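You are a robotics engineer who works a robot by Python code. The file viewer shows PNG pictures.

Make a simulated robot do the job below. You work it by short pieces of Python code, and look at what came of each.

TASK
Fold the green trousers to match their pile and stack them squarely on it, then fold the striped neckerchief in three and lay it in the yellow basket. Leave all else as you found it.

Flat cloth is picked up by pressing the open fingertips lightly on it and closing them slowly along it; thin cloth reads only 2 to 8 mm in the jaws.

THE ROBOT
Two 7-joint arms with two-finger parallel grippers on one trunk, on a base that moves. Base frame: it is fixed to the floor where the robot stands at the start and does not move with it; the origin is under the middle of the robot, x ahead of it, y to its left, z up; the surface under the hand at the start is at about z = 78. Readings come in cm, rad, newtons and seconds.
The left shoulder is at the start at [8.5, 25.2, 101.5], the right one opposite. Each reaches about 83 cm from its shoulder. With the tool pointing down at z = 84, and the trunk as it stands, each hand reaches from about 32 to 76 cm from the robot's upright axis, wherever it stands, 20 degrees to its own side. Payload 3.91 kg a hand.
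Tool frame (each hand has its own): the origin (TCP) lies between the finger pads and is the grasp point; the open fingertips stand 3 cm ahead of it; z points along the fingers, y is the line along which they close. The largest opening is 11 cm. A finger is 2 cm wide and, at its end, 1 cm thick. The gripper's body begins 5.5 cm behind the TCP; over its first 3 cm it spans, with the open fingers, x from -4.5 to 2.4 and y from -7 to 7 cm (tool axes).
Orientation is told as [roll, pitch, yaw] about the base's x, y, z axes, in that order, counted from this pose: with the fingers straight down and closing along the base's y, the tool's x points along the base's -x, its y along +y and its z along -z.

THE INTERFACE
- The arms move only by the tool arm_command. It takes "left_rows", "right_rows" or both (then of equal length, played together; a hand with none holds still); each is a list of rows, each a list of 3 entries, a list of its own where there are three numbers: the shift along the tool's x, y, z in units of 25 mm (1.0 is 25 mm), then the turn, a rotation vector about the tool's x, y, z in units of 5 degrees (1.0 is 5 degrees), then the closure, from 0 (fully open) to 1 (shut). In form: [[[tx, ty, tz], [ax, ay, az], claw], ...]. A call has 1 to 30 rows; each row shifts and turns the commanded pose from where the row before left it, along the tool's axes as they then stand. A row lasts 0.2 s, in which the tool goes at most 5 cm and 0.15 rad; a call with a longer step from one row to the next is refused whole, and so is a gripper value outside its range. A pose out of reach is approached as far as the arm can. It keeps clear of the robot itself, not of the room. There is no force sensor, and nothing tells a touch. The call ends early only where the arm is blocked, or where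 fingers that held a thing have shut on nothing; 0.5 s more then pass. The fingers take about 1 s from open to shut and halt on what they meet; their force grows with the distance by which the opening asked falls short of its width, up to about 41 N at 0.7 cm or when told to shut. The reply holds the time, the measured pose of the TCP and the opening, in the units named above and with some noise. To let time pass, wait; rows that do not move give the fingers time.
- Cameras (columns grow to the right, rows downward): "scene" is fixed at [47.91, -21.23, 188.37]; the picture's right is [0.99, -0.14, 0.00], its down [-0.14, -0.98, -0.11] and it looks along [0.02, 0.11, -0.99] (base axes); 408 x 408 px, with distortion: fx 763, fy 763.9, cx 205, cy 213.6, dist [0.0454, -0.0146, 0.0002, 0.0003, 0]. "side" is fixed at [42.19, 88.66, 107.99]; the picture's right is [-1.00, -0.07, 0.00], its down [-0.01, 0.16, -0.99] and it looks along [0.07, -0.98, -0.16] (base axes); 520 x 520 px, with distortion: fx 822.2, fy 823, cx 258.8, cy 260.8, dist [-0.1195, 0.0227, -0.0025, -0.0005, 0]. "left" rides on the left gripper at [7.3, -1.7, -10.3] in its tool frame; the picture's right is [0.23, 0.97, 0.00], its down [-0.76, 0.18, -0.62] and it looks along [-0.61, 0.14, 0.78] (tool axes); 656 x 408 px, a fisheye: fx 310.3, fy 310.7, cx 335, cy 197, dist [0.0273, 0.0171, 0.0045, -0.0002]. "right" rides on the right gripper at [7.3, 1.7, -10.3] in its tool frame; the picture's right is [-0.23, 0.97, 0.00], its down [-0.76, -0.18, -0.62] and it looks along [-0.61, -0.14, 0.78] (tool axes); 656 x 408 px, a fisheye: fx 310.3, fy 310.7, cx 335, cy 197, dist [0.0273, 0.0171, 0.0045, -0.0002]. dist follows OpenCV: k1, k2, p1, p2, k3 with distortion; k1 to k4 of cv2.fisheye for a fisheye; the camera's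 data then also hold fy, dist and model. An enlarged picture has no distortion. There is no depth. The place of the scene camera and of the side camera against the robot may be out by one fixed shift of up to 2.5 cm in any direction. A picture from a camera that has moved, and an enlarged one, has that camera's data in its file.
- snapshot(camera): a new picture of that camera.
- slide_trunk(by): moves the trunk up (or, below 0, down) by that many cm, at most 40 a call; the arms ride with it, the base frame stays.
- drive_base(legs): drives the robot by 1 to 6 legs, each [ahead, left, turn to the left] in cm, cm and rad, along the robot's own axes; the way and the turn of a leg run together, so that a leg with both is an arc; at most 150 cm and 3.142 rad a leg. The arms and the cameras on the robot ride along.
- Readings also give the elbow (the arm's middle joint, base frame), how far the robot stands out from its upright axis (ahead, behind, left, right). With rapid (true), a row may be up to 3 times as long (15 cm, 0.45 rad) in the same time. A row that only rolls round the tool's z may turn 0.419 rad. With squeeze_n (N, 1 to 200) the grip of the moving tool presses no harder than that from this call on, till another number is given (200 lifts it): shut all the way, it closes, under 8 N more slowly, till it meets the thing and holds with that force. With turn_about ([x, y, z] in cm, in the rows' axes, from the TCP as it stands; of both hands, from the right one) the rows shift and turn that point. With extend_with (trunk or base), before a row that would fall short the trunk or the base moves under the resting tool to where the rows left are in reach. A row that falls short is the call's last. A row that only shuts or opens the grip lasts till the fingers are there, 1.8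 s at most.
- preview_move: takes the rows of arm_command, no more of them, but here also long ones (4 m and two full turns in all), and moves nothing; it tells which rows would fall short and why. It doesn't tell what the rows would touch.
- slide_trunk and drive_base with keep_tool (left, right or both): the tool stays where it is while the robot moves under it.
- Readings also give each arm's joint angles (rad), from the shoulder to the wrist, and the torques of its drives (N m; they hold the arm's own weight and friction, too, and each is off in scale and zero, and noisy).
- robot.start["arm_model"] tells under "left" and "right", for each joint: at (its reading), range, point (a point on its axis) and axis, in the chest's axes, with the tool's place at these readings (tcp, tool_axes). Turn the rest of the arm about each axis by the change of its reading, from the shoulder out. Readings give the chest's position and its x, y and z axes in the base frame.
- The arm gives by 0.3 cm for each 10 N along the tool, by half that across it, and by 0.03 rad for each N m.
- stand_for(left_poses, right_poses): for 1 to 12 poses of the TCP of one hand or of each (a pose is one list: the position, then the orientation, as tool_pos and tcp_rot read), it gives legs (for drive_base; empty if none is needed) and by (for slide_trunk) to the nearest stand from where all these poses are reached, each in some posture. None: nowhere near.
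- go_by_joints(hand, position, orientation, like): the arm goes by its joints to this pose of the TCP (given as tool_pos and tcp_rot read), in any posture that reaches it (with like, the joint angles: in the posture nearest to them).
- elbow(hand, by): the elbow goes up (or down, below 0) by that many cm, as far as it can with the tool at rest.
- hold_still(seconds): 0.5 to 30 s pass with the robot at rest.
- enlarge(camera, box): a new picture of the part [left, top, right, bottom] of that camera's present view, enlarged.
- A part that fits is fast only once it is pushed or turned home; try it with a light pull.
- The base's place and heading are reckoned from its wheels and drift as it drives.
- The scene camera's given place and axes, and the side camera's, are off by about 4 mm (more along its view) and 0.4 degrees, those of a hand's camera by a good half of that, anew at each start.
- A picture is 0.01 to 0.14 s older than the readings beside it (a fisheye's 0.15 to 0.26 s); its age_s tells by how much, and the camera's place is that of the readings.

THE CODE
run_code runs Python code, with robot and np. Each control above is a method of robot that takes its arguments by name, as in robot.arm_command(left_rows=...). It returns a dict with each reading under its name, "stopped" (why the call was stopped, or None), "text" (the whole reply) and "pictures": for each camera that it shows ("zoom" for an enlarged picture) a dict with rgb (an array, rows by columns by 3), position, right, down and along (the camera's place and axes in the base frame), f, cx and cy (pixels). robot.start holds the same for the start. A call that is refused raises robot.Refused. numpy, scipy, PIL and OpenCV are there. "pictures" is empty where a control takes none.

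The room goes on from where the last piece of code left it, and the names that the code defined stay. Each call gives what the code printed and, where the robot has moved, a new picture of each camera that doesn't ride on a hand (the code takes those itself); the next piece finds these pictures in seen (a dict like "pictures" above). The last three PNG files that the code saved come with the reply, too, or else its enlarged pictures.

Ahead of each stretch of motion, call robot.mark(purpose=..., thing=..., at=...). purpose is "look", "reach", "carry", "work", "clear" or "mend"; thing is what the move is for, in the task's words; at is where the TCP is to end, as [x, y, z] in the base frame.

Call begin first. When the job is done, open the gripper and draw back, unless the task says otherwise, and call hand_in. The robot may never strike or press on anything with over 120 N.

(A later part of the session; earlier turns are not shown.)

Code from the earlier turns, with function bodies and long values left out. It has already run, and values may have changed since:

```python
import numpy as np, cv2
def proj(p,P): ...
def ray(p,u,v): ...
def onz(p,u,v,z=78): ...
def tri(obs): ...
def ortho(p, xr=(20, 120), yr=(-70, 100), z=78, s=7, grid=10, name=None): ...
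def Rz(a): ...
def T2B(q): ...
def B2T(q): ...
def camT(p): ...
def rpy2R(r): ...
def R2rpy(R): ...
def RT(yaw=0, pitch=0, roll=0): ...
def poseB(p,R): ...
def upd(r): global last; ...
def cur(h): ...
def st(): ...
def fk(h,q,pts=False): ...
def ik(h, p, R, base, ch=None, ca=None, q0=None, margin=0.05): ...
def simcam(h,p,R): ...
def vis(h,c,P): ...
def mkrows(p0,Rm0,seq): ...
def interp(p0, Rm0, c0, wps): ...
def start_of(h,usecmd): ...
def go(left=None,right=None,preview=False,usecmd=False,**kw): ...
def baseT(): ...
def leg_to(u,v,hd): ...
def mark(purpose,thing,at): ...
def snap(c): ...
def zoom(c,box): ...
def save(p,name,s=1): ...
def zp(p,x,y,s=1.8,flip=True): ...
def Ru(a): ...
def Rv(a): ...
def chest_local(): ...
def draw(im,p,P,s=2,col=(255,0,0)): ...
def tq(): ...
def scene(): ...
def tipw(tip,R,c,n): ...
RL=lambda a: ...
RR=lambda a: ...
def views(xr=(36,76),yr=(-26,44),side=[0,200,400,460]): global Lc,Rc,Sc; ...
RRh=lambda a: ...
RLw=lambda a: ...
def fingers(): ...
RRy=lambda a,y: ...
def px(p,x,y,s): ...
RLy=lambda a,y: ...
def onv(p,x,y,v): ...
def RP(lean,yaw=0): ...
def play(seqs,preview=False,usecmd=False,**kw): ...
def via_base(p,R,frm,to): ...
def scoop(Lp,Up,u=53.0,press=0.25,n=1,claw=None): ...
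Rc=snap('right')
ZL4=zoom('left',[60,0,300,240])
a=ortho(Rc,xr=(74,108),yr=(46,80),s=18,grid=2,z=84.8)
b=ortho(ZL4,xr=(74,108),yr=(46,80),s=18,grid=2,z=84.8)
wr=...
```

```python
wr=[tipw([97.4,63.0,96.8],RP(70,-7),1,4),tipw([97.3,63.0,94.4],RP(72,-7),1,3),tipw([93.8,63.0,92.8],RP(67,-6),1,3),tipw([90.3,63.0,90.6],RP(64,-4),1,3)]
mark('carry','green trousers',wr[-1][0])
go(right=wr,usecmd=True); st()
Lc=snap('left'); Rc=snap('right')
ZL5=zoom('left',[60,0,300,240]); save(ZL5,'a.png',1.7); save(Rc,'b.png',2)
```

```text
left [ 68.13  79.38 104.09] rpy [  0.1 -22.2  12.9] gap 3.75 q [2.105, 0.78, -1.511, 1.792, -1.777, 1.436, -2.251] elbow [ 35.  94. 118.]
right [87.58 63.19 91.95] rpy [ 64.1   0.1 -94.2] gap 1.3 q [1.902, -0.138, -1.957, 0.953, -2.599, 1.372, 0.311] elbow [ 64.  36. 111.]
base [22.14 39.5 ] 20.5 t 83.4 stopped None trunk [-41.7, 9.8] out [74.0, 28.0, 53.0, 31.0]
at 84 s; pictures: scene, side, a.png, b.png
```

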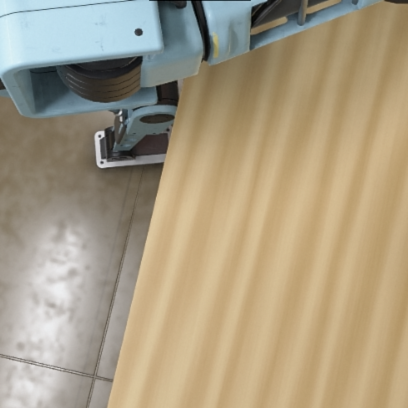

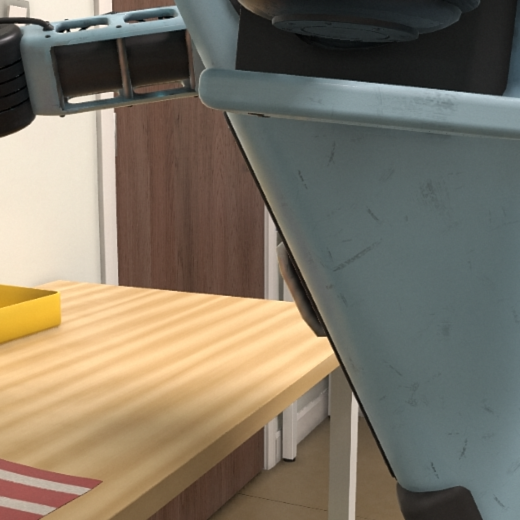

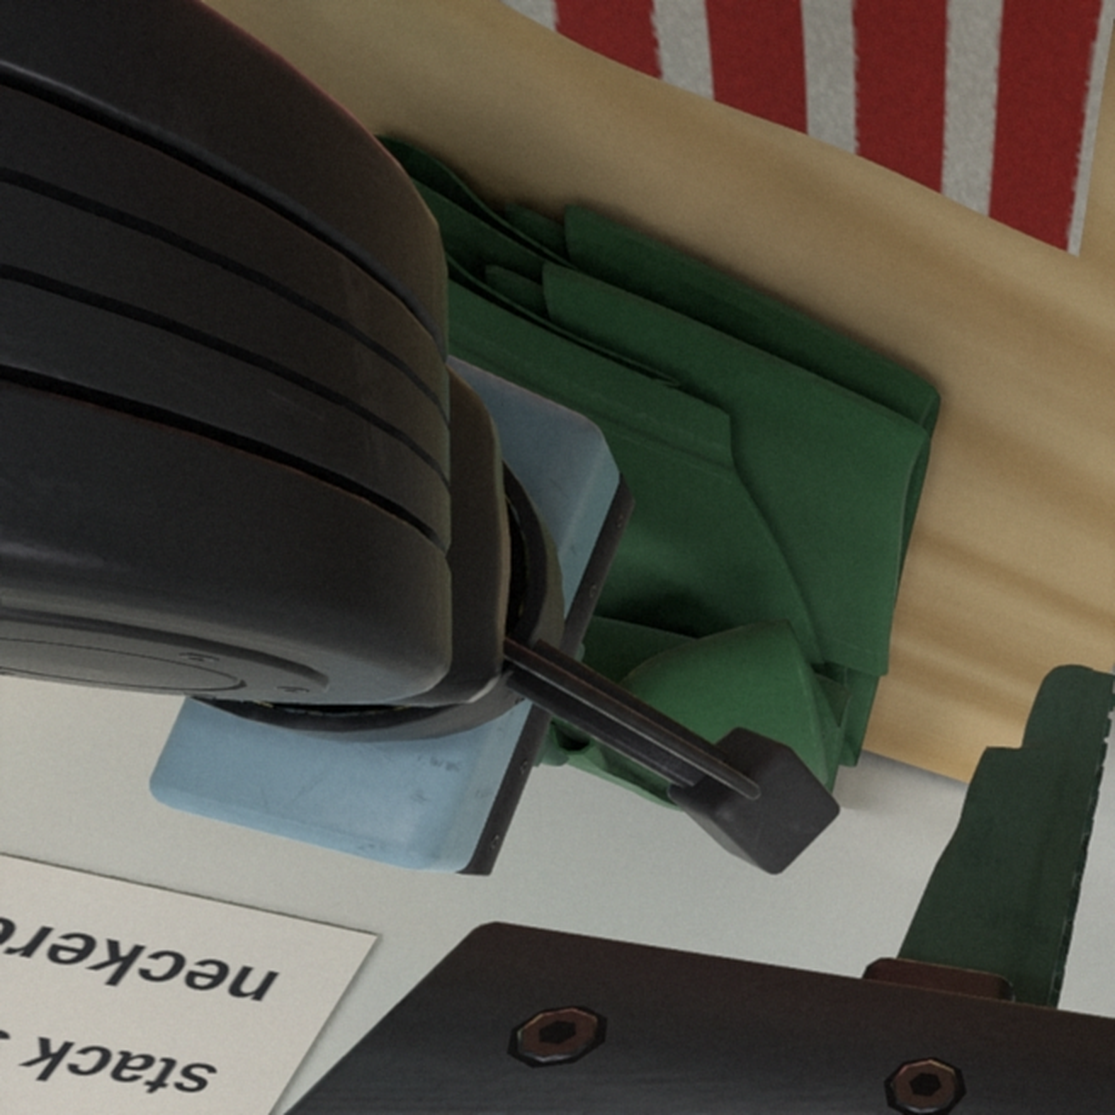

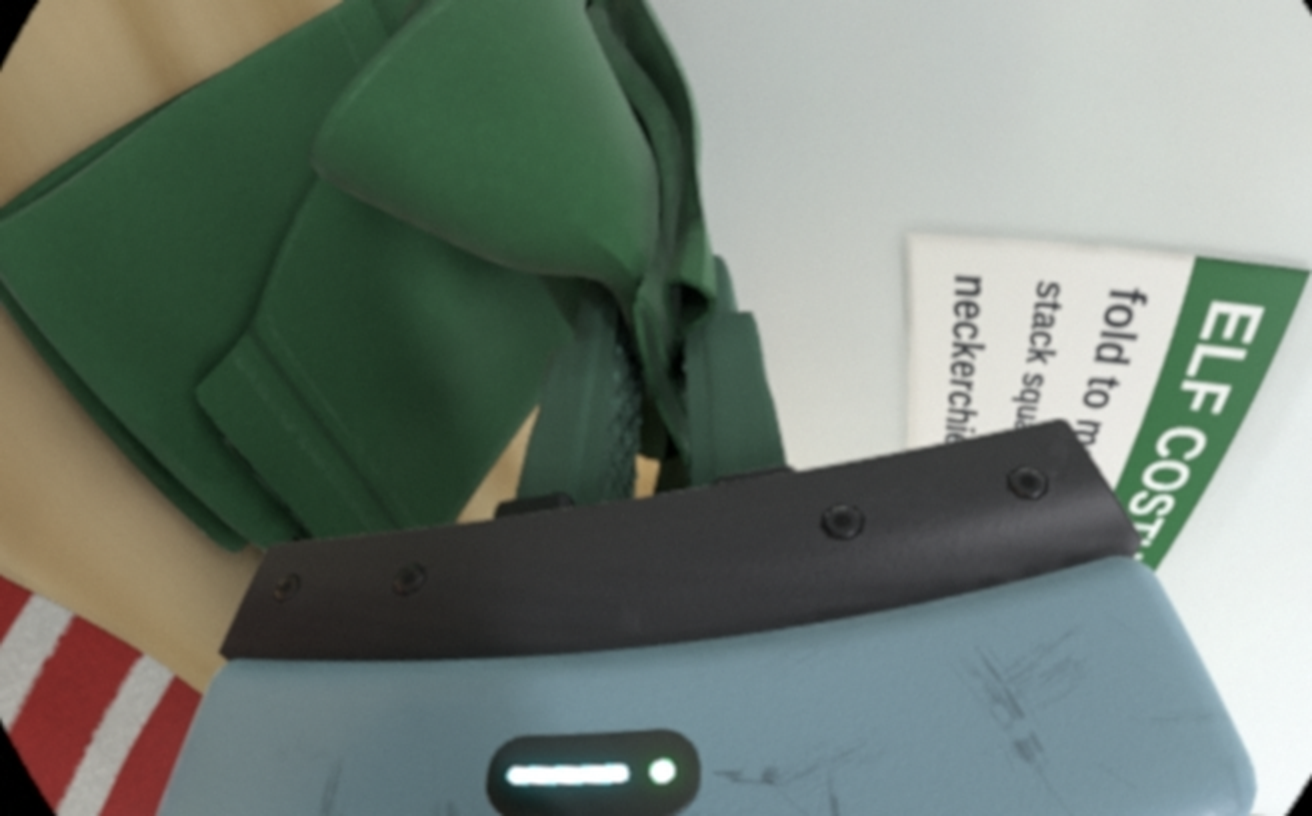

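```python
print('corner',tri([px(ZL5,790,622,1.7),px(Rc,315,165,2)]))
wr=[tipw([87.4,62.9,88.4],RP(47,-2),1,4),tipw([85.5,62.8,85.0],RP(38,-1),1,4)]
mark('carry','green trousers',wr[-1][0])
go(right=wr,usecmd=True); st()
Lc=snap('left'); Rc=snap('right')
ZL5=zoom('left',[60,0,300,240]); save(ZL5,'a.png',1.7); save(Rc,'b.png',2)
```

```text
corner (array([85.18313759, 69.42515162, 88.0252552 ]), [0.0651397340813507, 0.06513973408135984])
left [ 68.13  79.37 104.11] rpy [  0.1 -22.2  12.9] gap 3.75 q [2.105, 0.78, -1.511, 1.792, -1.777, 1.436, -2.251] elbow [ 35.  94. 118.]
right [83.67 62.84 87.39] rpy [ 38.1   0.  -91.3] gap 1.27 q [1.861, -0.058, -1.778, 1.009, -2.279, 1.312, 0.072] elbow [ 65.  34. 110.]
base [22.14 39.5 ] 20.5 t 85.8 stopped None trunk [-41.7, 9.8] out [70.0, 28.0, 53.0, 31.0]
at 86 s; pictures: scene, side, a.png, b.png
```

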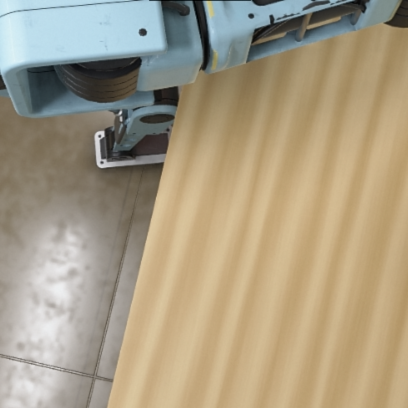

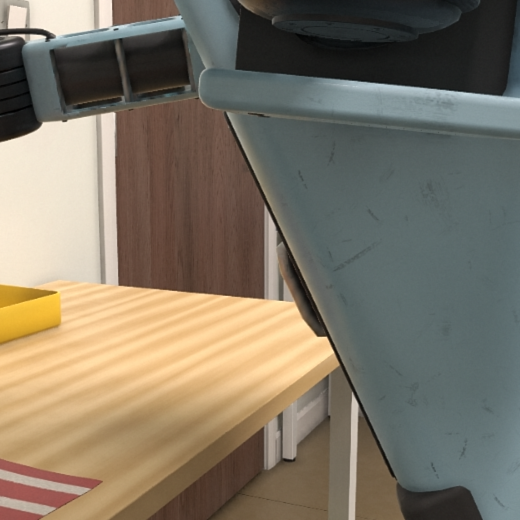

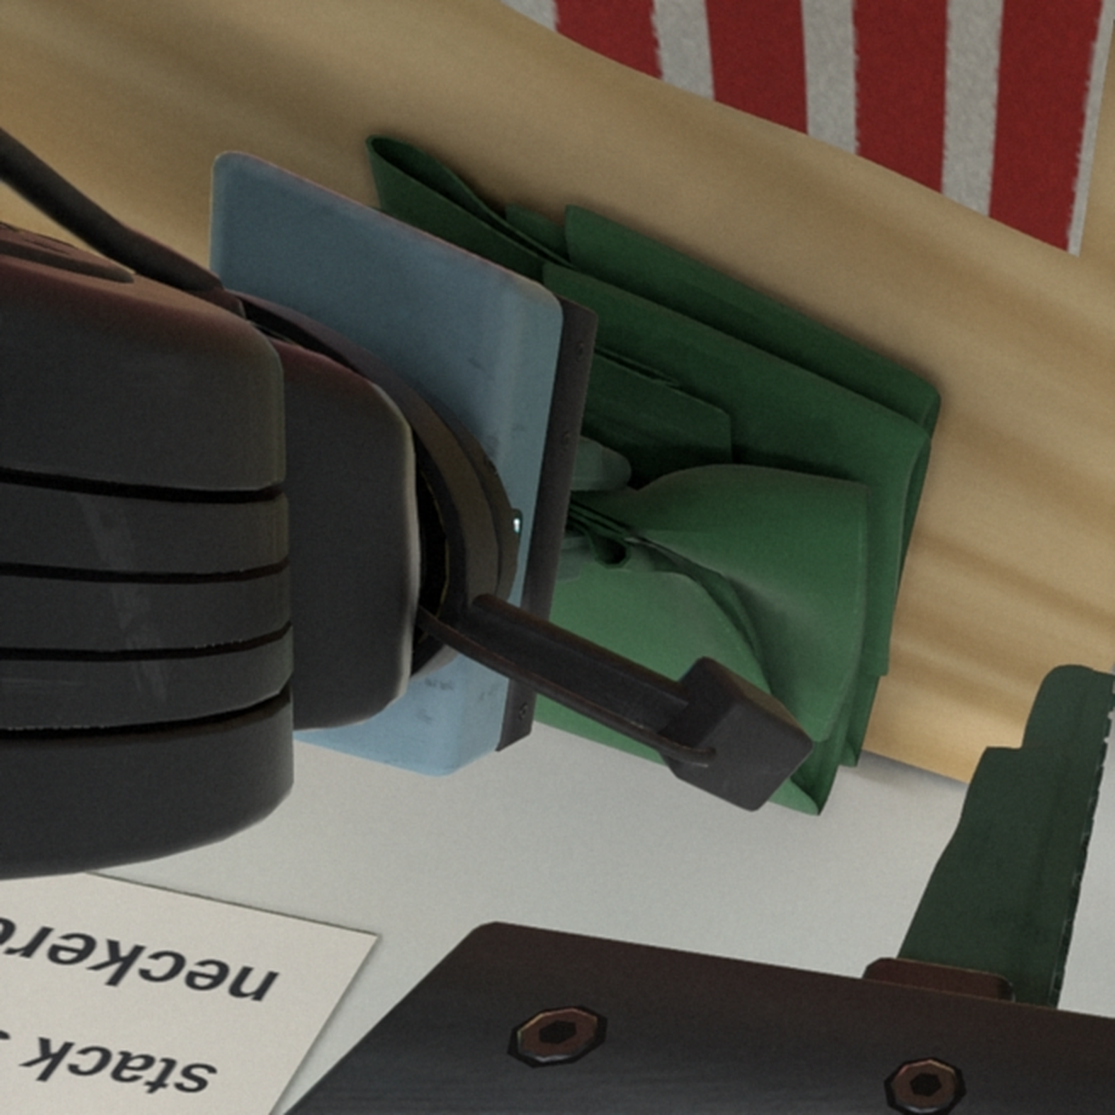

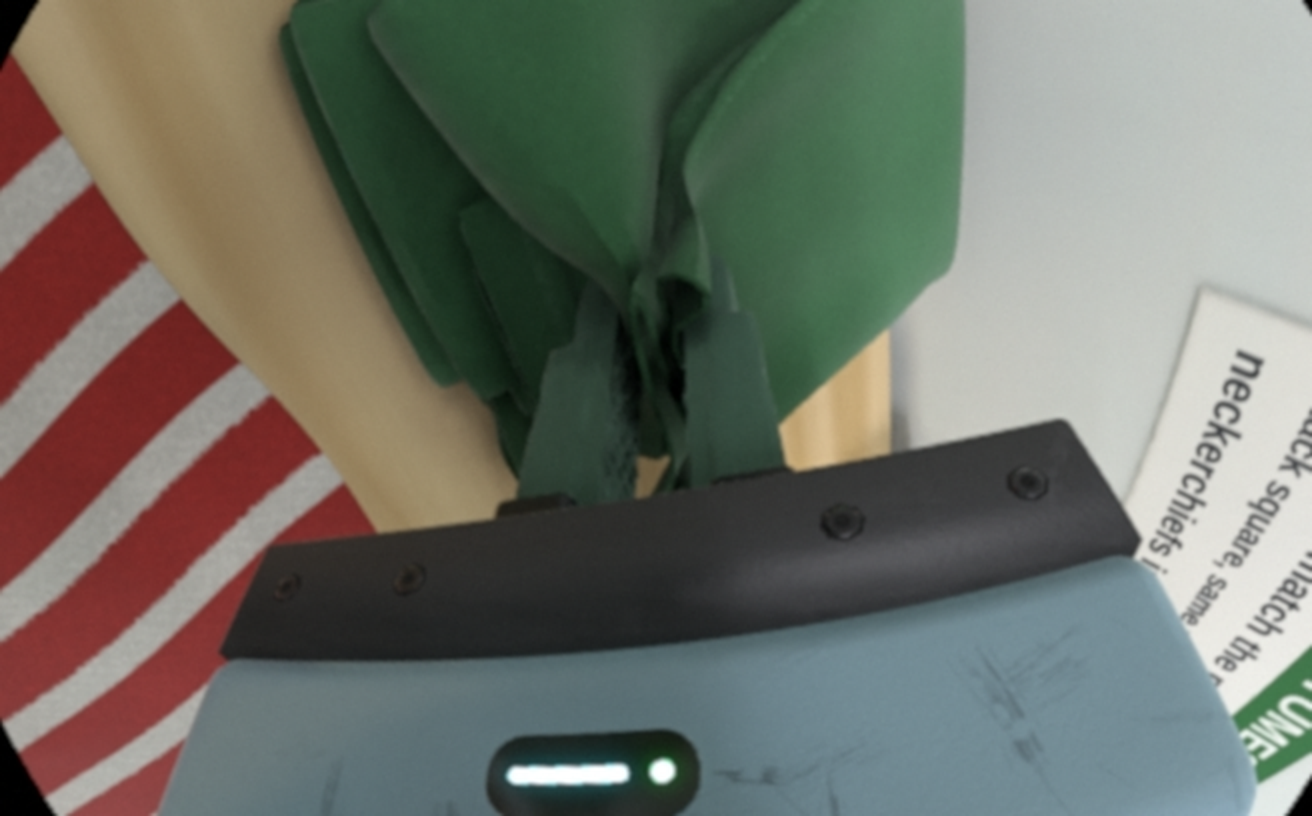

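```python
ZR5=zoom('right',[300,0,560,200]); 
print('near-left corner',tri([px(ZL5,867,484,1.7),px(Rc,371,22,2)]))
print('pile foldA corner',tri([px(ZL5,925,429,1.7),px(Rc,293,8,2)]))
for z in (85,85.7,86.4): print(z,'far-left',np.round(onz(*px(ZL5,818,813,1.7),z),1),'far-right',np.round(onz(*px(Rc,953,268,2),z),1),'far edge',np.round(onz(*px(Rc,965,10,2),z),1),np.round(onz(*px(ZL5,540,720,1.7),z),1))
a=ortho(ZR5,xr=(74,108),yr=(46,80),s=18,grid=2,z=85.3); b=ortho(ZL5,xr=(74,108),yr=(46,80),s=18,grid=2,z=85.3); save(np.hstack([b,a]),'a.png')
```

```text
near-left corner (array([81.44674836, 70.75271662, 84.39362116]), [0.17810997747932264, 0.17810997747931315])
pile foldA corner (array([80.62805487, 71.88122903, 81.57916776]), [0.176339361606191, 0.1763393616062211])
85 far-left [102.5  70.5  85. ] far-right [98.7 56.9 85. ] far edge [100.4  66.9  85. ] [101.6  57.9  85. ]
85.7 far-left [101.3  70.6  85.7] far-right [97.5 57.7 85.7] far edge [99.1 67.1 85.7] [100.4  58.4  85.7]
86.4 far-left [100.1  70.7  86.4] far-right [96.3 58.5 86.4] far edge [97.8 67.3 86.4] [99.2 58.9 86.4]
at 86 s; pictures: a.png
```

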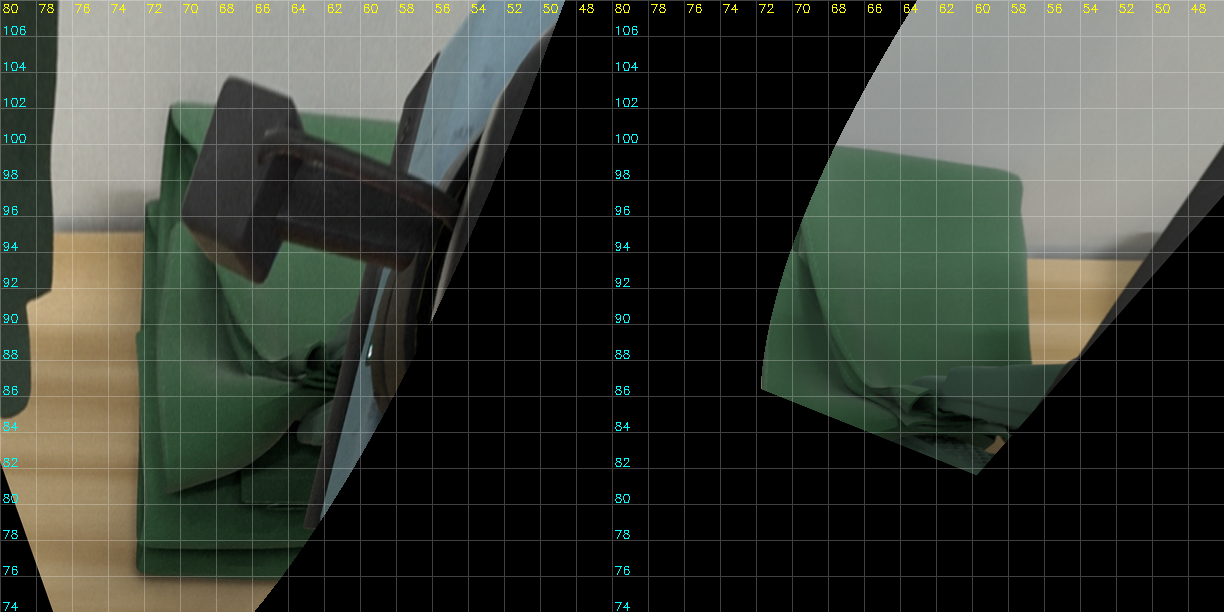

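```python
wr=[tipw([85.4,63.0,85.3],RP(40,-1),0.70,3),tipw([82.0,63.0,85.7],RP(42,-1),0.68,3),tipw([77.5,62.5,87.2],RP(38,-1),0.68,3),tipw([72,56,94],RP(15,0),0.68,5)]
mark('clear','green trousers',wr[-1][0])
go(right=wr,usecmd=True); st()
Lc=snap('left'); Rc=snap('right')
ZL6=zoom('left',[60,0,300,240]); save(ZL6['rgb'][::-1,::-1].copy(),'a.png',1.7); save(Rc,'b.png',2)
```

```text
left [ 68.12  79.41 104.08] rpy [  0.1 -22.2  12.9] gap 3.75 q [2.105, 0.78, -1.511, 1.792, -1.777, 1.436, -2.251] elbow [ 35.  94. 118.]
right [71.18 56.08 96.95] rpy [ 15.3   0.  -90.1] gap 3.6 q [1.965, 0.227, -1.52, 1.628, -1.874, 1.662, 0.171] elbow [ 69.  25. 114.]
base [22.14 39.5 ] 20.5 t 89.2 stopped None trunk [-41.7, 9.8] out [60.0, 28.0, 53.0, 36.0]
at 89 s; pictures: scene, side, a.png, b.png
```

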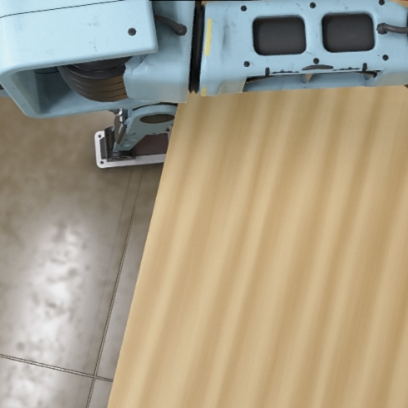

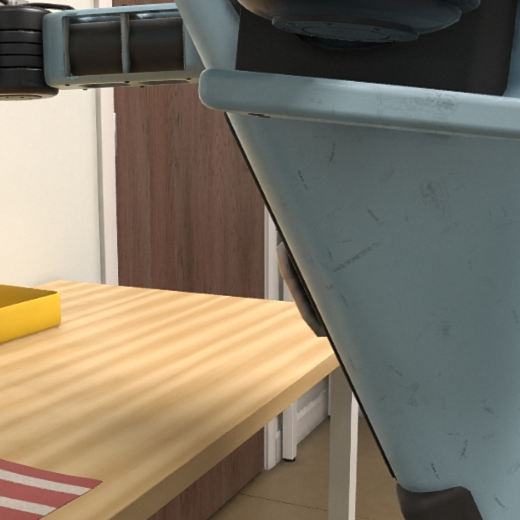

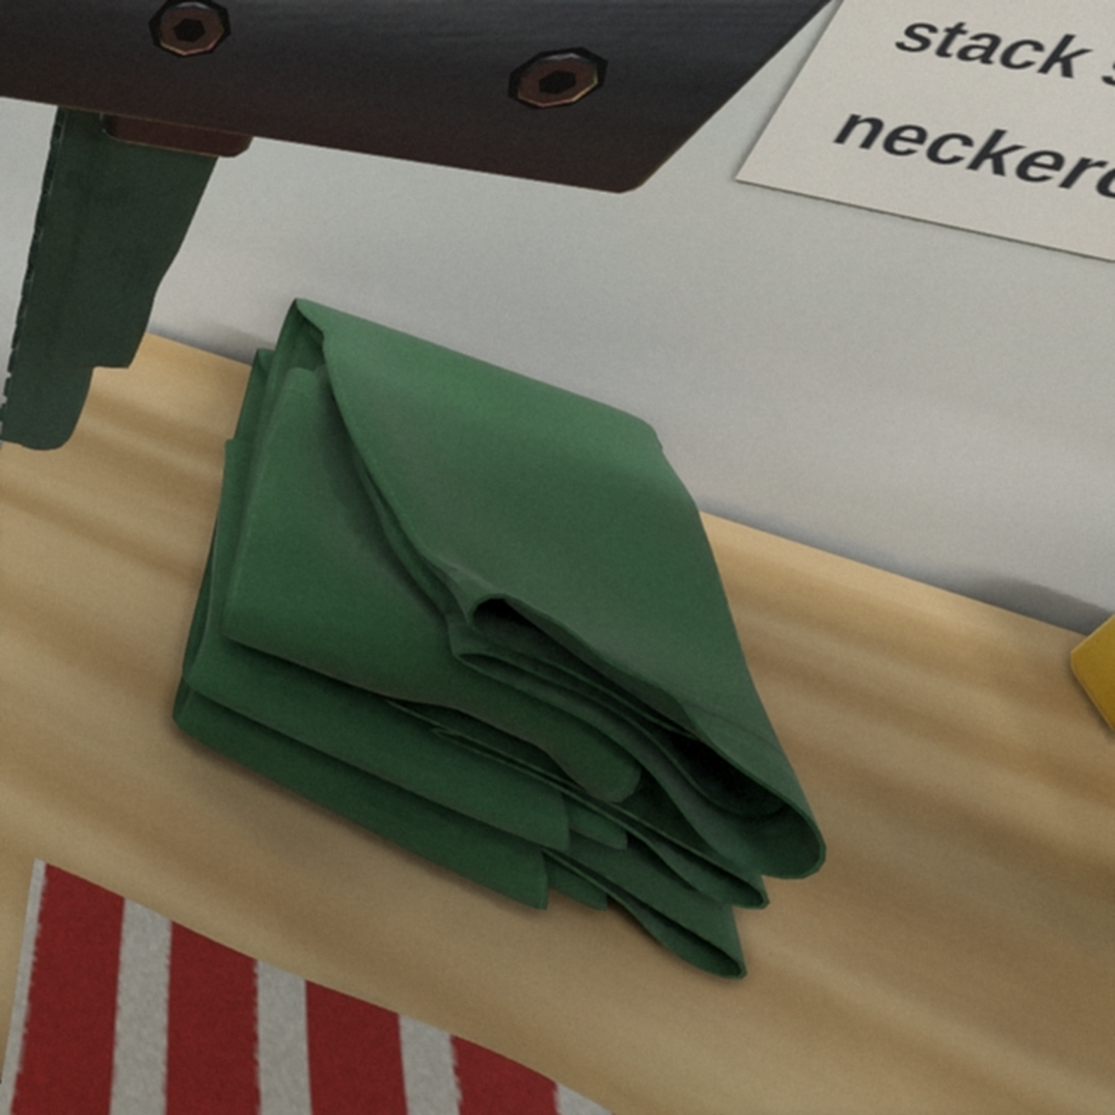

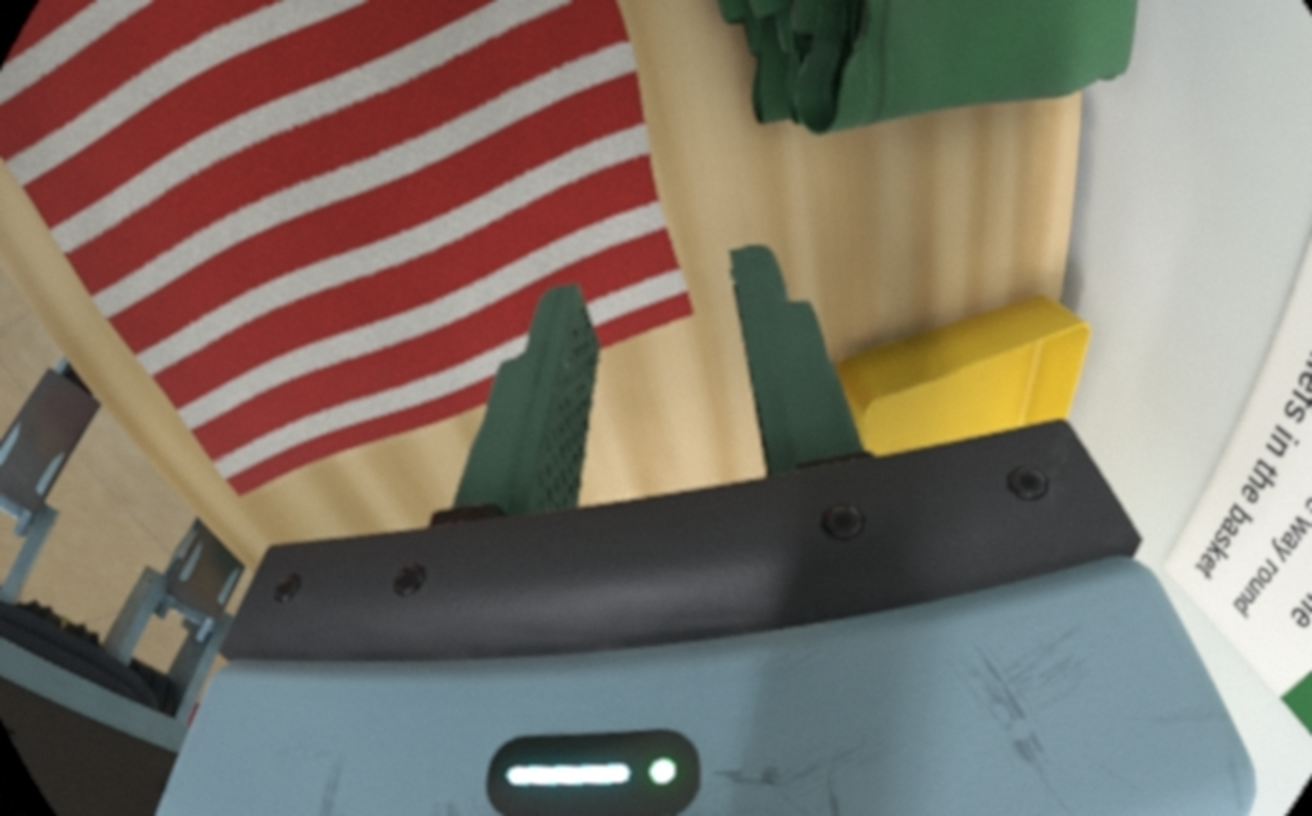

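```python
L6,R6=Lc,Rc
ZR6=zoom('right',[340,0,600,100]); save(ZR6,'a.png',1.7)
a=ortho(ZL6,xr=(74,108),yr=(46,80),s=18,grid=2,z=85); b=ortho(ZR6,xr=(74,108),yr=(46,80),s=18,grid=2,z=85); save(np.hstack([a,b]),'b.png')
save(ortho(R6,xr=(36,110),yr=(20,80),s=14,grid=5,z=78.1),'c.png')
```

```text
at 89 s; pictures: a.png, b.png, c.png
```

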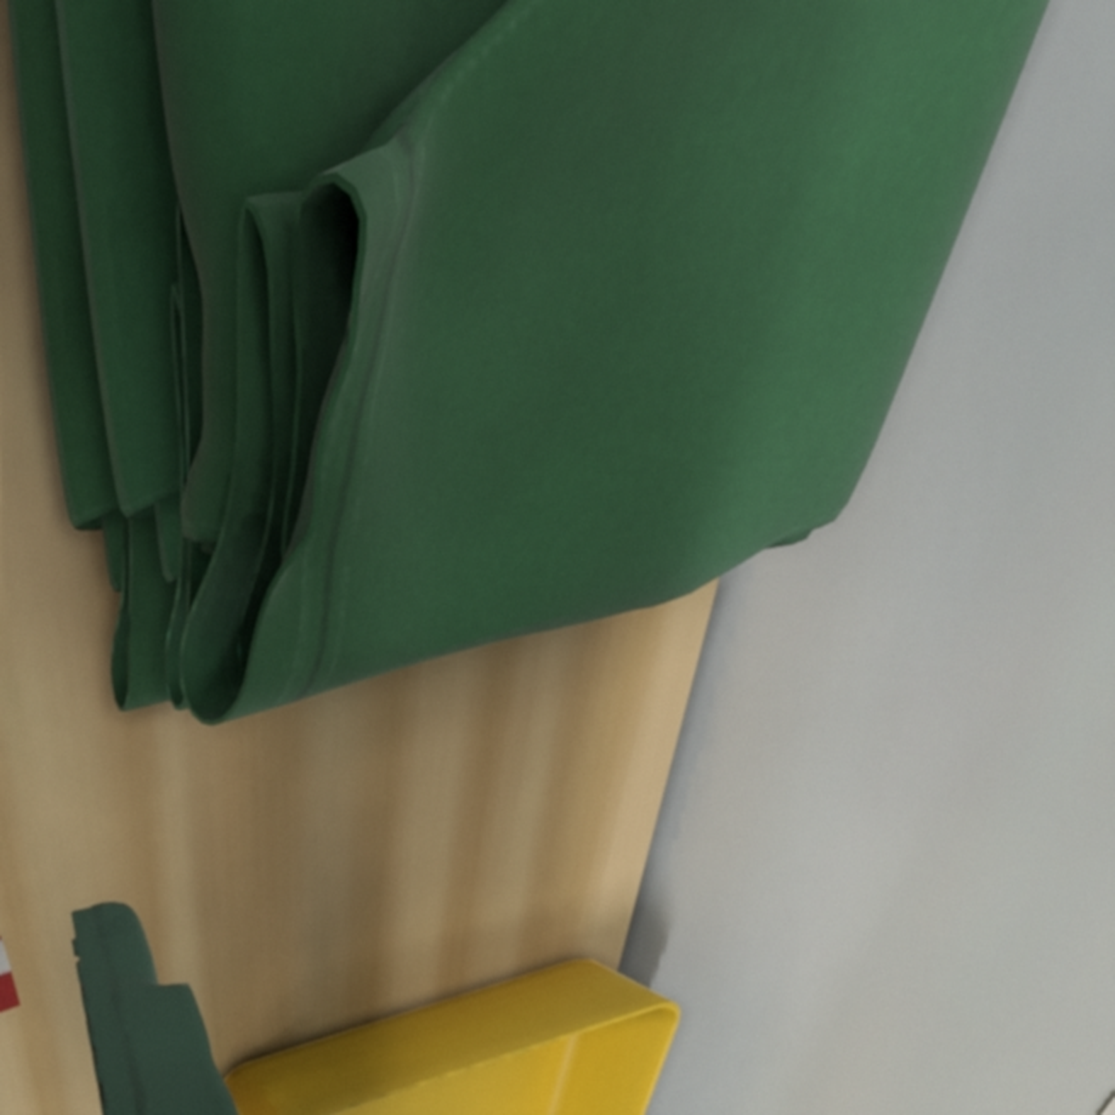

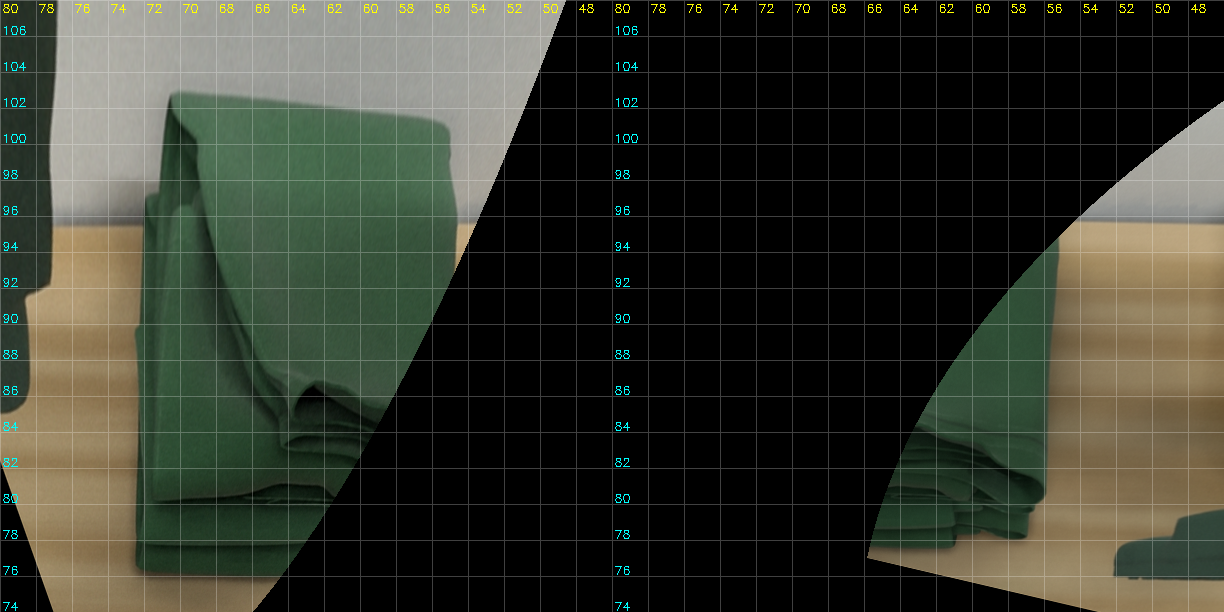

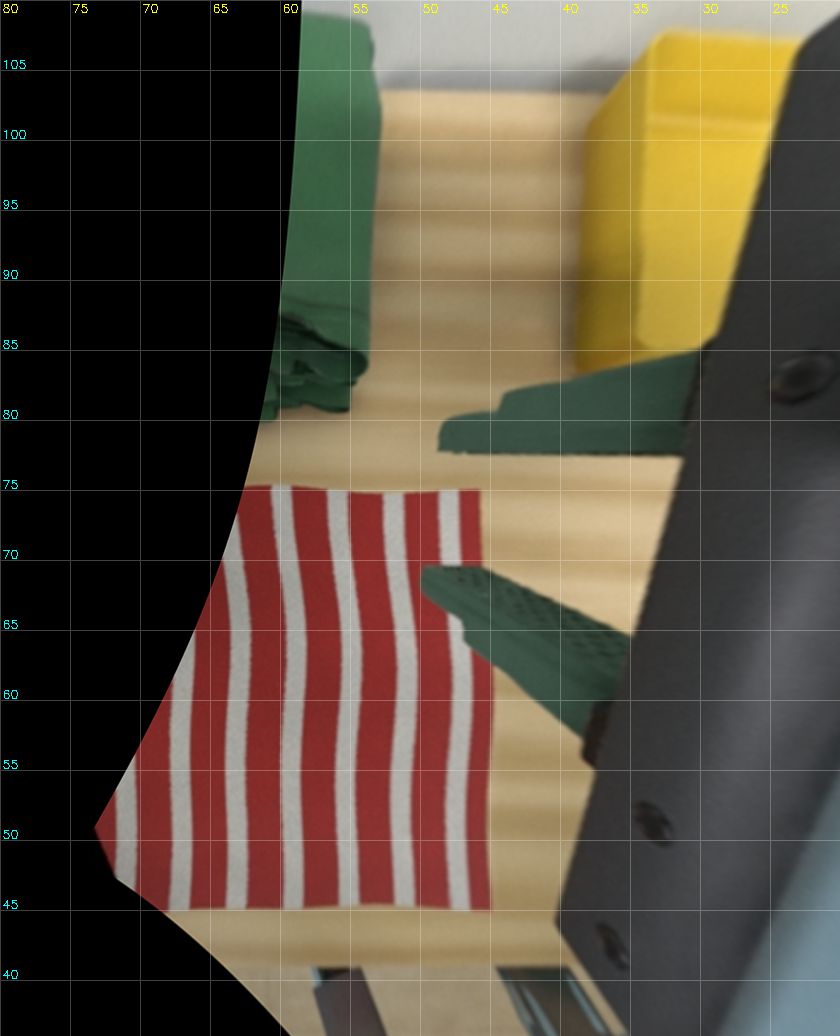

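```python
for nm,a,b in [('new: waist centre fold',(824,858),(212,723)),('pile: waist centre fold',(768,903),(178,708)),('new: far right',(657,430),(840,515)),('new: waist outer top',(497,597),(338,178)),('new: foldA right',(635,780),(200,540))]:
    X,e=tri([zp(ZL6,*a,1.7),px(ZR6,*b,1.7)]); print(nm,np.round(X,2),np.round(e,2))
print('new foldA left',np.round(onz(*zp(ZL6,224,636,1.7),83.8),1),'far left',np.round(onz(*zp(ZL6,298,299,1.7),86.2),1))
T=[('right',[46.5,47,78.1],RR(0)),('right',[54,47,85],RR(10)),('right',[60,47,79.5],RR(28)),('right',[72.5,47,78.1],RR(0)),('right',[58,47,80],RR(-30)),('right',[54,47,80],RR(-25)),('right',[59.5,47,78.2],RT(0)),('right',[59.5,47,78.2],RT(0,-15)),
   ('left',[46,73,78.1],RL(0)),('left',[60,73,79.5],RL(28)),('left',[64,73,81],RL(20)),('left',[72,73,78.1],RL(0)),('left',[58,73,80],RL(-30)),('left',[54,73,80],RL(-25)),('left',[59.5,73,78.2],RT(0)),('left',[59.5,73,78.2],RT(0,-15))]
CH2,CA2=chest_local()
for base in [(14,38.5,14),(17,38.5,20),(18,39,22)]:
    print(base)
    for h,tip,R in T:
        w=tipw(tip,R,1,1); e=ik(h,w[0],w[1],base,CH2,CA2,[2.0,0.5,-1.9,1.6,-1.7,1.3,-0.8],0.03); print('  ',h,tip,e[0],e[1])
```

```text
new: waist centre fold [79.83 56.53 86.67] [0.01 0.01]
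pile: waist centre fold [80.32 56.16 83.59] [0.01 0.01]
new: far right [96.51 56.76 87.33] [0.16 0.16]
new: waist outer top [81.22 65.03 89.73] [0.14 0.14]
new: foldA right [80.22 60.3  86.07] [0.12 0.12]
new foldA left [81.2 71.2 83.8] far left [100.6  70.7  86.2]
(14, 38.5, 14)
   right [46.5, 47, 78.1] 0.0 [ 1.76  0.22 -1.82  1.96 -1.92  1.39  0.47]
   right [54, 47, 85] 0.0 [ 1.99  0.29 -1.81  1.74 -1.46  1.32  0.1 ]
   right [60, 47, 79.5] 0.0 [ 1.79  0.19 -1.74  1.15 -1.22  1.48 -0.42]
   right [72.5, 47, 78.1] 0.0 [ 1.85  0.15 -1.81  1.05 -1.58  1.27 -0.41]
   right [58, 47, 80] 0.0 [ 1.73  0.23 -1.82  1.93 -2.41  1.63  0.48]
   right [54, 47, 80] 0.0 [ 1.73  0.21 -1.81  1.99 -2.32  1.65  0.53]
   right [59.5, 47, 78.2] 0.0 [ 1.91  0.25 -1.9   1.62 -1.69  1.22 -1.49]
   right [59.5, 47, 78.2] 0.0 [ 1.96  0.21 -2.01  1.78 -1.99  1.23 -1.19]
   left [46, 73, 78.1] 0.0 [ 1.93  0.96 -1.99  2.11 -1.87  1.18 -0.6 ]
   left [60, 73, 79.5] 0.0 [ 1.83  0.35 -1.81  0.94 -1.36  1.69 -1.23]
   left [64, 73, 81] 0.0 [ 1.87  0.33 -1.79  0.9  -1.4   1.61 -1.25]
   left [72, 73, 78.1] 0.0 [ 1.83  0.29 -1.77  0.82 -1.52  1.27 -1.27]
   left [58, 73, 80] 0.0 [ 1.79  0.96 -1.84  2.06 -2.41  0.97 -0.41]
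   left [54, 73, 80] 0.0 [ 1.82  1.01 -1.88  2.15 -2.34  1.03 -0.42]
   left [59.5, 73, 78.2] 0.0 [ 1.94  0.66 -1.93  1.59 -1.64  1.17 -2.44]
   left [59.5, 73, 78.2] 0.0 [ 2.06  0.74 -2.14  1.81 -1.92  0.88 -2.15]
(17, 38.5, 20)
   right [46.5, 47, 78.1] 0.0 [ 1.71  0.29 -1.8   2.1  -1.99  1.45  0.64]
   right [54, 47, 85] 0.0 [ 1.99  0.41 -1.82  1.94 -1.51  1.28  0.28]
   right [60, 47, 79.5] 0.0 [ 1.82  0.38 -1.79  1.44 -1.22  1.35 -0.26]
   right [72.5, 47, 78.1] 0.0 [ 1.88  0.36 -1.84  1.36 -1.63  1.24 -0.19]
   right [58, 47, 80] 0.0 [ 1.71  0.3  -1.84  2.07 -2.42  1.73  0.63]
   right [54, 47, 80] 0.0 [ 1.69  0.26 -1.82  2.12 -2.34  1.75  0.69]
   right [59.5, 47, 78.2] 0.0 [ 1.93  0.37 -1.95  1.82 -1.75  1.2  -1.3 ]
   right [59.5, 47, 78.2] 0.0 [ 1.98  0.3  -2.05  1.95 -2.03  1.26 -1.  ]
   left [46, 73, 78.1] 0.0 [ 1.93  0.87 -1.99  2.11 -1.88  1.19 -0.61]
   left [60, 73, 79.5] 0.0 [ 1.83  0.26 -1.82  0.96 -1.38  1.7  -1.22]
   left [64, 73, 81] 0.0 [ 1.87  0.24 -1.79  0.92 -1.41  1.62 -1.24]
   left [72, 73, 78.1] 0.0 [ 1.83  0.2  -1.78  0.85 -1.54  1.27 -1.26]
   left [58, 73, 80] 0.0 [ 1.78  0.87 -1.83  2.06 -2.42  0.99 -0.44]
   left [54, 73, 80] 0.0 [ 1.81  0.92 -1.87  2.16 -2.35  1.04 -0.45]
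   left [59.5, 73, 78.2] 0.0 [ 1.94  0.57 -1.93  1.6  -1.65  1.17 -2.44]
   left [59.5, 73, 78.2] 0.0 [ 2.06  0.64 -2.14  1.82 -1.93  0.88 -2.15]
(18, 39, 22)
   right [46.5, 47, 78.1] 0.0 [ 1.68  0.33 -1.8   2.16 -2.02  1.48  0.7 ]
   right [54, 47, 85] 0.0 [ 1.99  0.46 -1.83  2.01 -1.53  1.27  0.34]
   right [60, 47, 79.5] 0.0 [ 1.83  0.45 -1.81  1.53 -1.22  1.31 -0.21]
   right [72.5, 47, 78.1] 0.0 [ 1.88  0.44 -1.85  1.47 -1.66  1.23 -0.13]
   right [58, 47, 80] 0.0 [ 1.7   0.33 -1.84  2.13 -2.43  1.77  0.68]
   right [54, 47, 80] 0.0 [ 1.69  0.29 -1.83  2.18 -2.34  1.77  0.75]
   right [59.5, 47, 78.2] 0.0 [ 1.94  0.43 -1.96  1.89 -1.78  1.2  -1.24]
   right [59.5, 47, 78.2] 0.0 [ 1.98  0.34 -2.06  2.02 -2.06  1.29 -0.93]
   left [46, 73, 78.1] 0.0 [ 1.92  0.83 -1.98  2.12 -1.89  1.2  -0.6 ]
   left [60, 73, 79.5] 0.0 [ 1.83  0.23 -1.82  0.97 -1.38  1.7  -1.21]
   left [64, 73, 81] 0.0 [ 1.87  0.2  -1.79  0.94 -1.41  1.62 -1.23]
   left [72, 73, 78.1] 0.0 [ 1.83  0.17 -1.78  0.86 -1.55  1.28 -1.25]
   left [58, 73, 80] 0.0 [ 1.77  0.84 -1.83  2.07 -2.42  1.   -0.43]
   left [54, 73, 80] 0.0 [ 1.81  0.89 -1.87  2.16 -2.35  1.06 -0.44]
   left [59.5, 73, 78.2] 0.0 [ 1.94  0.53 -1.93  1.61 -1.65  1.18 -2.43]
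   left [59.5, 73, 78.2] 0.0 [ 2.06  0.6  -2.14  1.83 -1.93  0.89 -2.13]
at 89 s; pictures: none, as the robot has not moved
```

```python
def prev_from(base,h,wps):
    b=baseT(); ww=[]
    for w in wps:
        p,R=via_base(w[0],w[1],base,b); ww.append((p,R,w[2],w[3]))
    seq=[(w[0],w[1],w[2]) for w in ww]; p,R=cur(h)
    return robot.preview_move(**{h+'_rows':mkrows(p,R,seq)})['text']
pr=[tipw([47,47,84],RR(0),0.7,1),tipw([47,47,78.1],RR(0),0.7,1),tipw([54,47,85],RR(10),1,1),tipw([61,47,79.5],RR(28),1,1),tipw([73,47,78.1],RR(0),0.7,1),tipw([65,47,86],RR(-10),1,1),tipw([57,47,80],RR(-30),1,1),tipw([53,47,80.5],RR(-25),0.7,1),tipw([59.5,47,84],RT(-30,-12),0.7,1),tipw([59.5,47,78.2],RT(0,-12),0.7,1)]
pl=[tipw([46,73,84],RL(0),0.7,1),tipw([46,73,78.1],RL(0),0.7,1),tipw([54,73,85],RL(10),1,1),tipw([61,73,79.5],RL(28),1,1),tipw([72,73,78.1],RL(0),0.7,1),tipw([65,73,86],RL(-10),1,1),tipw([57,73,80],RL(-30),1,1),tipw([53,73,80.5],RL(-25),0.7,1),tipw([59.5,73,84],RT(30,-12),0.7,1),tipw([59.5,73,78.2],RT(0,-12),0.7,1)]
for base in [baseT(),(17,38.5,20),(14,38.5,16),(12,38,18)]:
    print(np.round(base,1)); print('  ',prev_from(base,'right',pr)[:420]); print('  ',prev_from(base,'left',pl)[:420])
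```

```text
[22.1 39.5 20.5]
   every row is in reach
   every row is in reach
[17.  38.5 20. ]
   every row is in reach
   every row is in reach
[14.  38.5 16. ]
   every row is in reach
   every row is in reach
[12 38 18]
   every row is in reach
   left hand would fall short: row 5 (row 5: the arm is stretched; short by 9.9 cm and 0.489 rad; another posture of the arm reaches the last pose; with extend_with the robot looks for a place from which the rows are in reach)
at 89 s; pictures: scene, side
```

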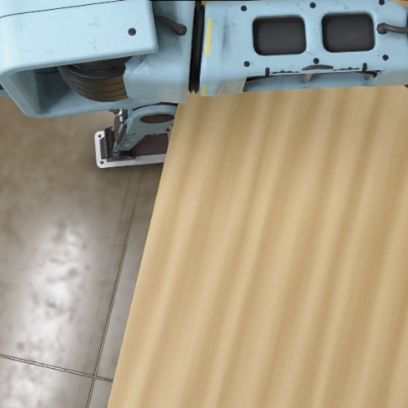

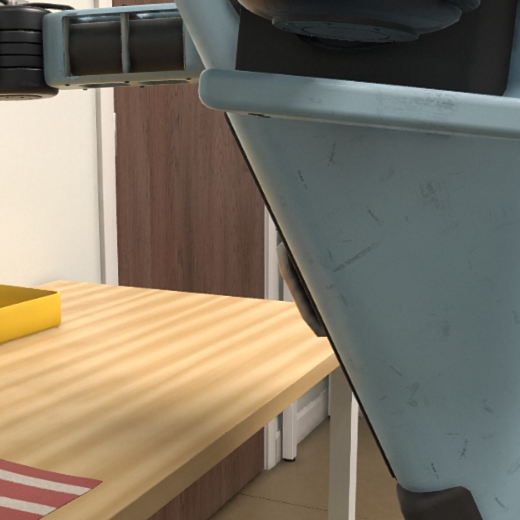

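```python
wl=[tipw([71.3,74.5,91],Rv(-6)@RT(65),0.67,7),tipw([71.6,72.8,81.5],RL(0),0.67,5)]
wr=[tipw([72.4,49.5,88],RR(-5),0.67,7),tipw([72.6,47.6,81.5],RR(0),0.67,5)]
mark('reach','striped neckerchief',wr[-1][0])
go(left=wl,right=wr); st(); tq()
Lc=snap('left'); Rc=snap('right'); L7,R7=Lc,Rc
ZL=zoom('left',[215,0,455,240]); ZR=zoom('right',[215,0,455,240])
save(np.vstack([Lc['rgb'],Rc['rgb']]),'a.png',1.4)
a=ortho(ZL,xr=(66,80),yr=(66,80),s=44,grid=1,z=78.15); b=ortho(ZR,xr=(66,80),yr=(40,54),s=44,grid=1,z=78.15); save(np.hstack([a,b]),'b.png')
```

```text
left [71.61 72.76 84.51] rpy [ 0.1 -0.2 90.3] gap 3.75 q [1.789, 0.405, -1.58, 1.288, -1.742, 1.428, -1.026] elbow [ 44.  86. 108.]
right [72.61 47.51 84.46] rpy [ -0.2  -0.2 -89.9] gap 3.6 q [1.73, 0.459, -1.55, 1.627, -1.824, 1.487, -0.038] elbow [ 69.  17. 107.]
base [22.14 39.5 ] 20.5 t 92.1 stopped None trunk [-41.7, 9.8] out [64.0, 28.0, 42.0, 44.0]
tqL [20.51, 0.26, 6.92, 3.28, -0.19, -0.15, 0.19] 
tqR [23.31, -0.51, 9.07, 0.55, -0.15, -0.11, 0.09]
at 92 s; pictures: scene, side, a.png, b.png
```

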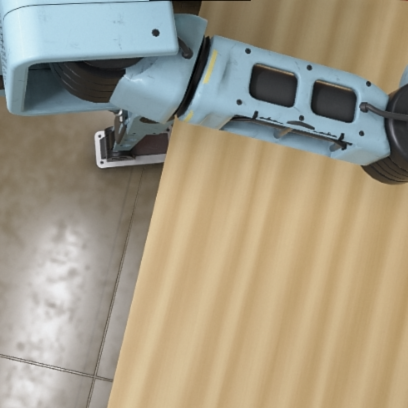

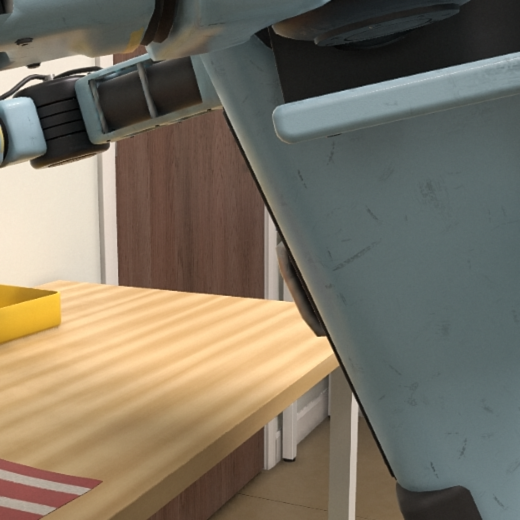

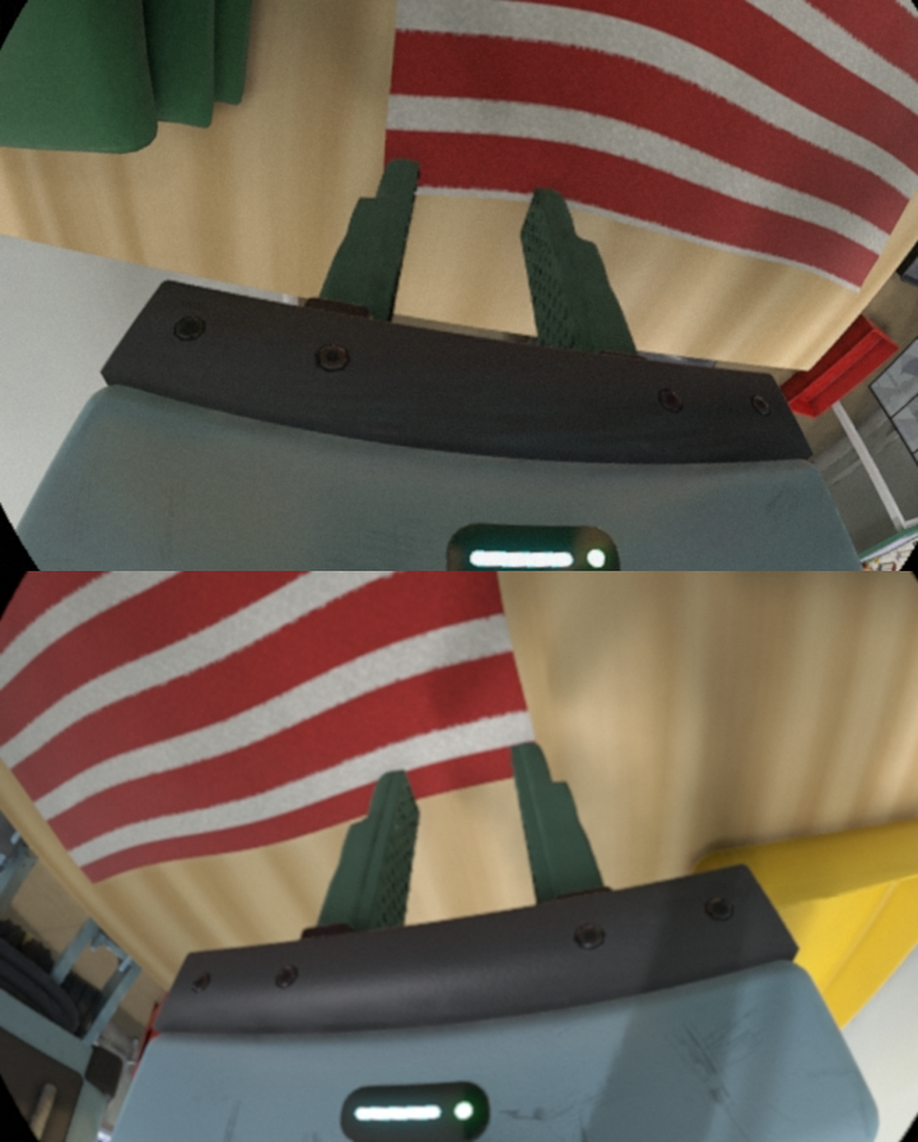

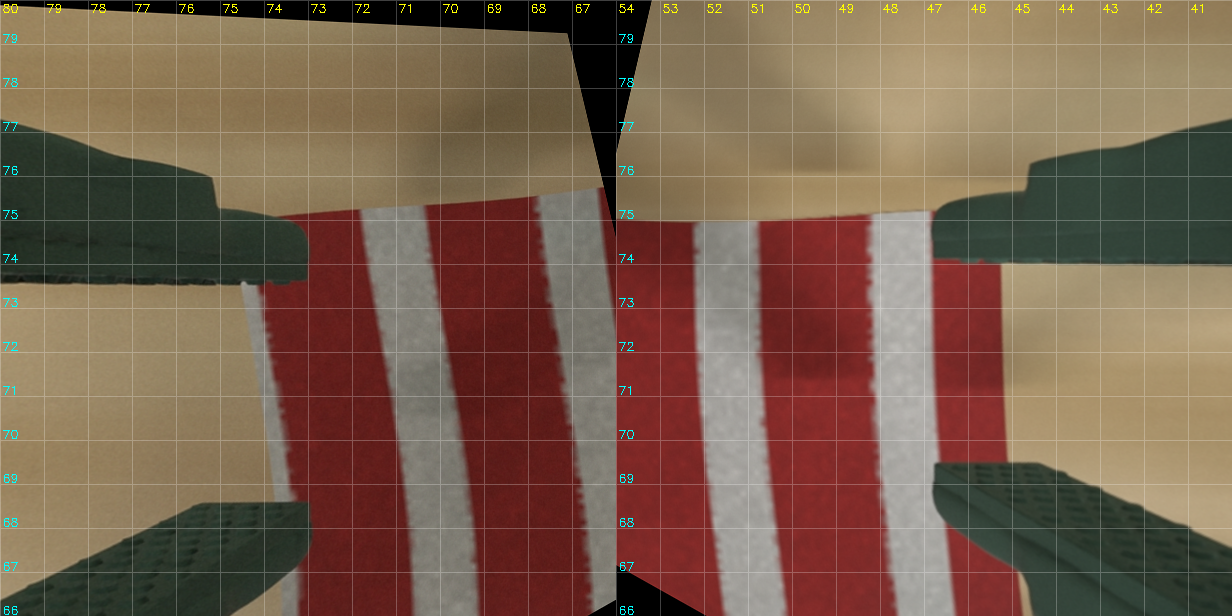

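```python
wl=[tipw([72.75,72.4,79.2],RL(0),0.67,2),tipw([72.75,72.4,77.9],RL(0),0.67,3)]
wr=[tipw([73.0,47.2,79.2],RR(0),0.67,2),tipw([73.0,47.2,77.8],RR(0),0.67,3)]
mark('reach','striped neckerchief',wr[-1][0])
go(left=wl,right=wr,usecmd=True); st(); tq(); fingers()
```

```text
left [72.78 72.33 81.24] rpy [-0.1 -0.3 90.1] gap 3.56 q [1.742, 0.34, -1.593, 1.169, -1.766, 1.372, -1.075] elbow [ 45.  84. 107.]
right [73.   47.19 81.18] rpy [ -0.1   0.  -90. ] gap 3.6 q [1.679, 0.452, -1.573, 1.574, -1.866, 1.429, -0.07] elbow [ 68.  17. 105.]
base [22.14 39.5 ] 20.5 t 93.6 stopped None trunk [-41.7, 9.8] out [65.0, 28.0, 40.0, 44.0]
tqL [18.03, -0.37, 5.0, 2.89, 0.02, -0.15, 0.18] 
tqR [18.77, -1.2, 5.92, 0.16, 0.07, -0.27, 0.11]
at 94 s; pictures: scene, side, a.png
```

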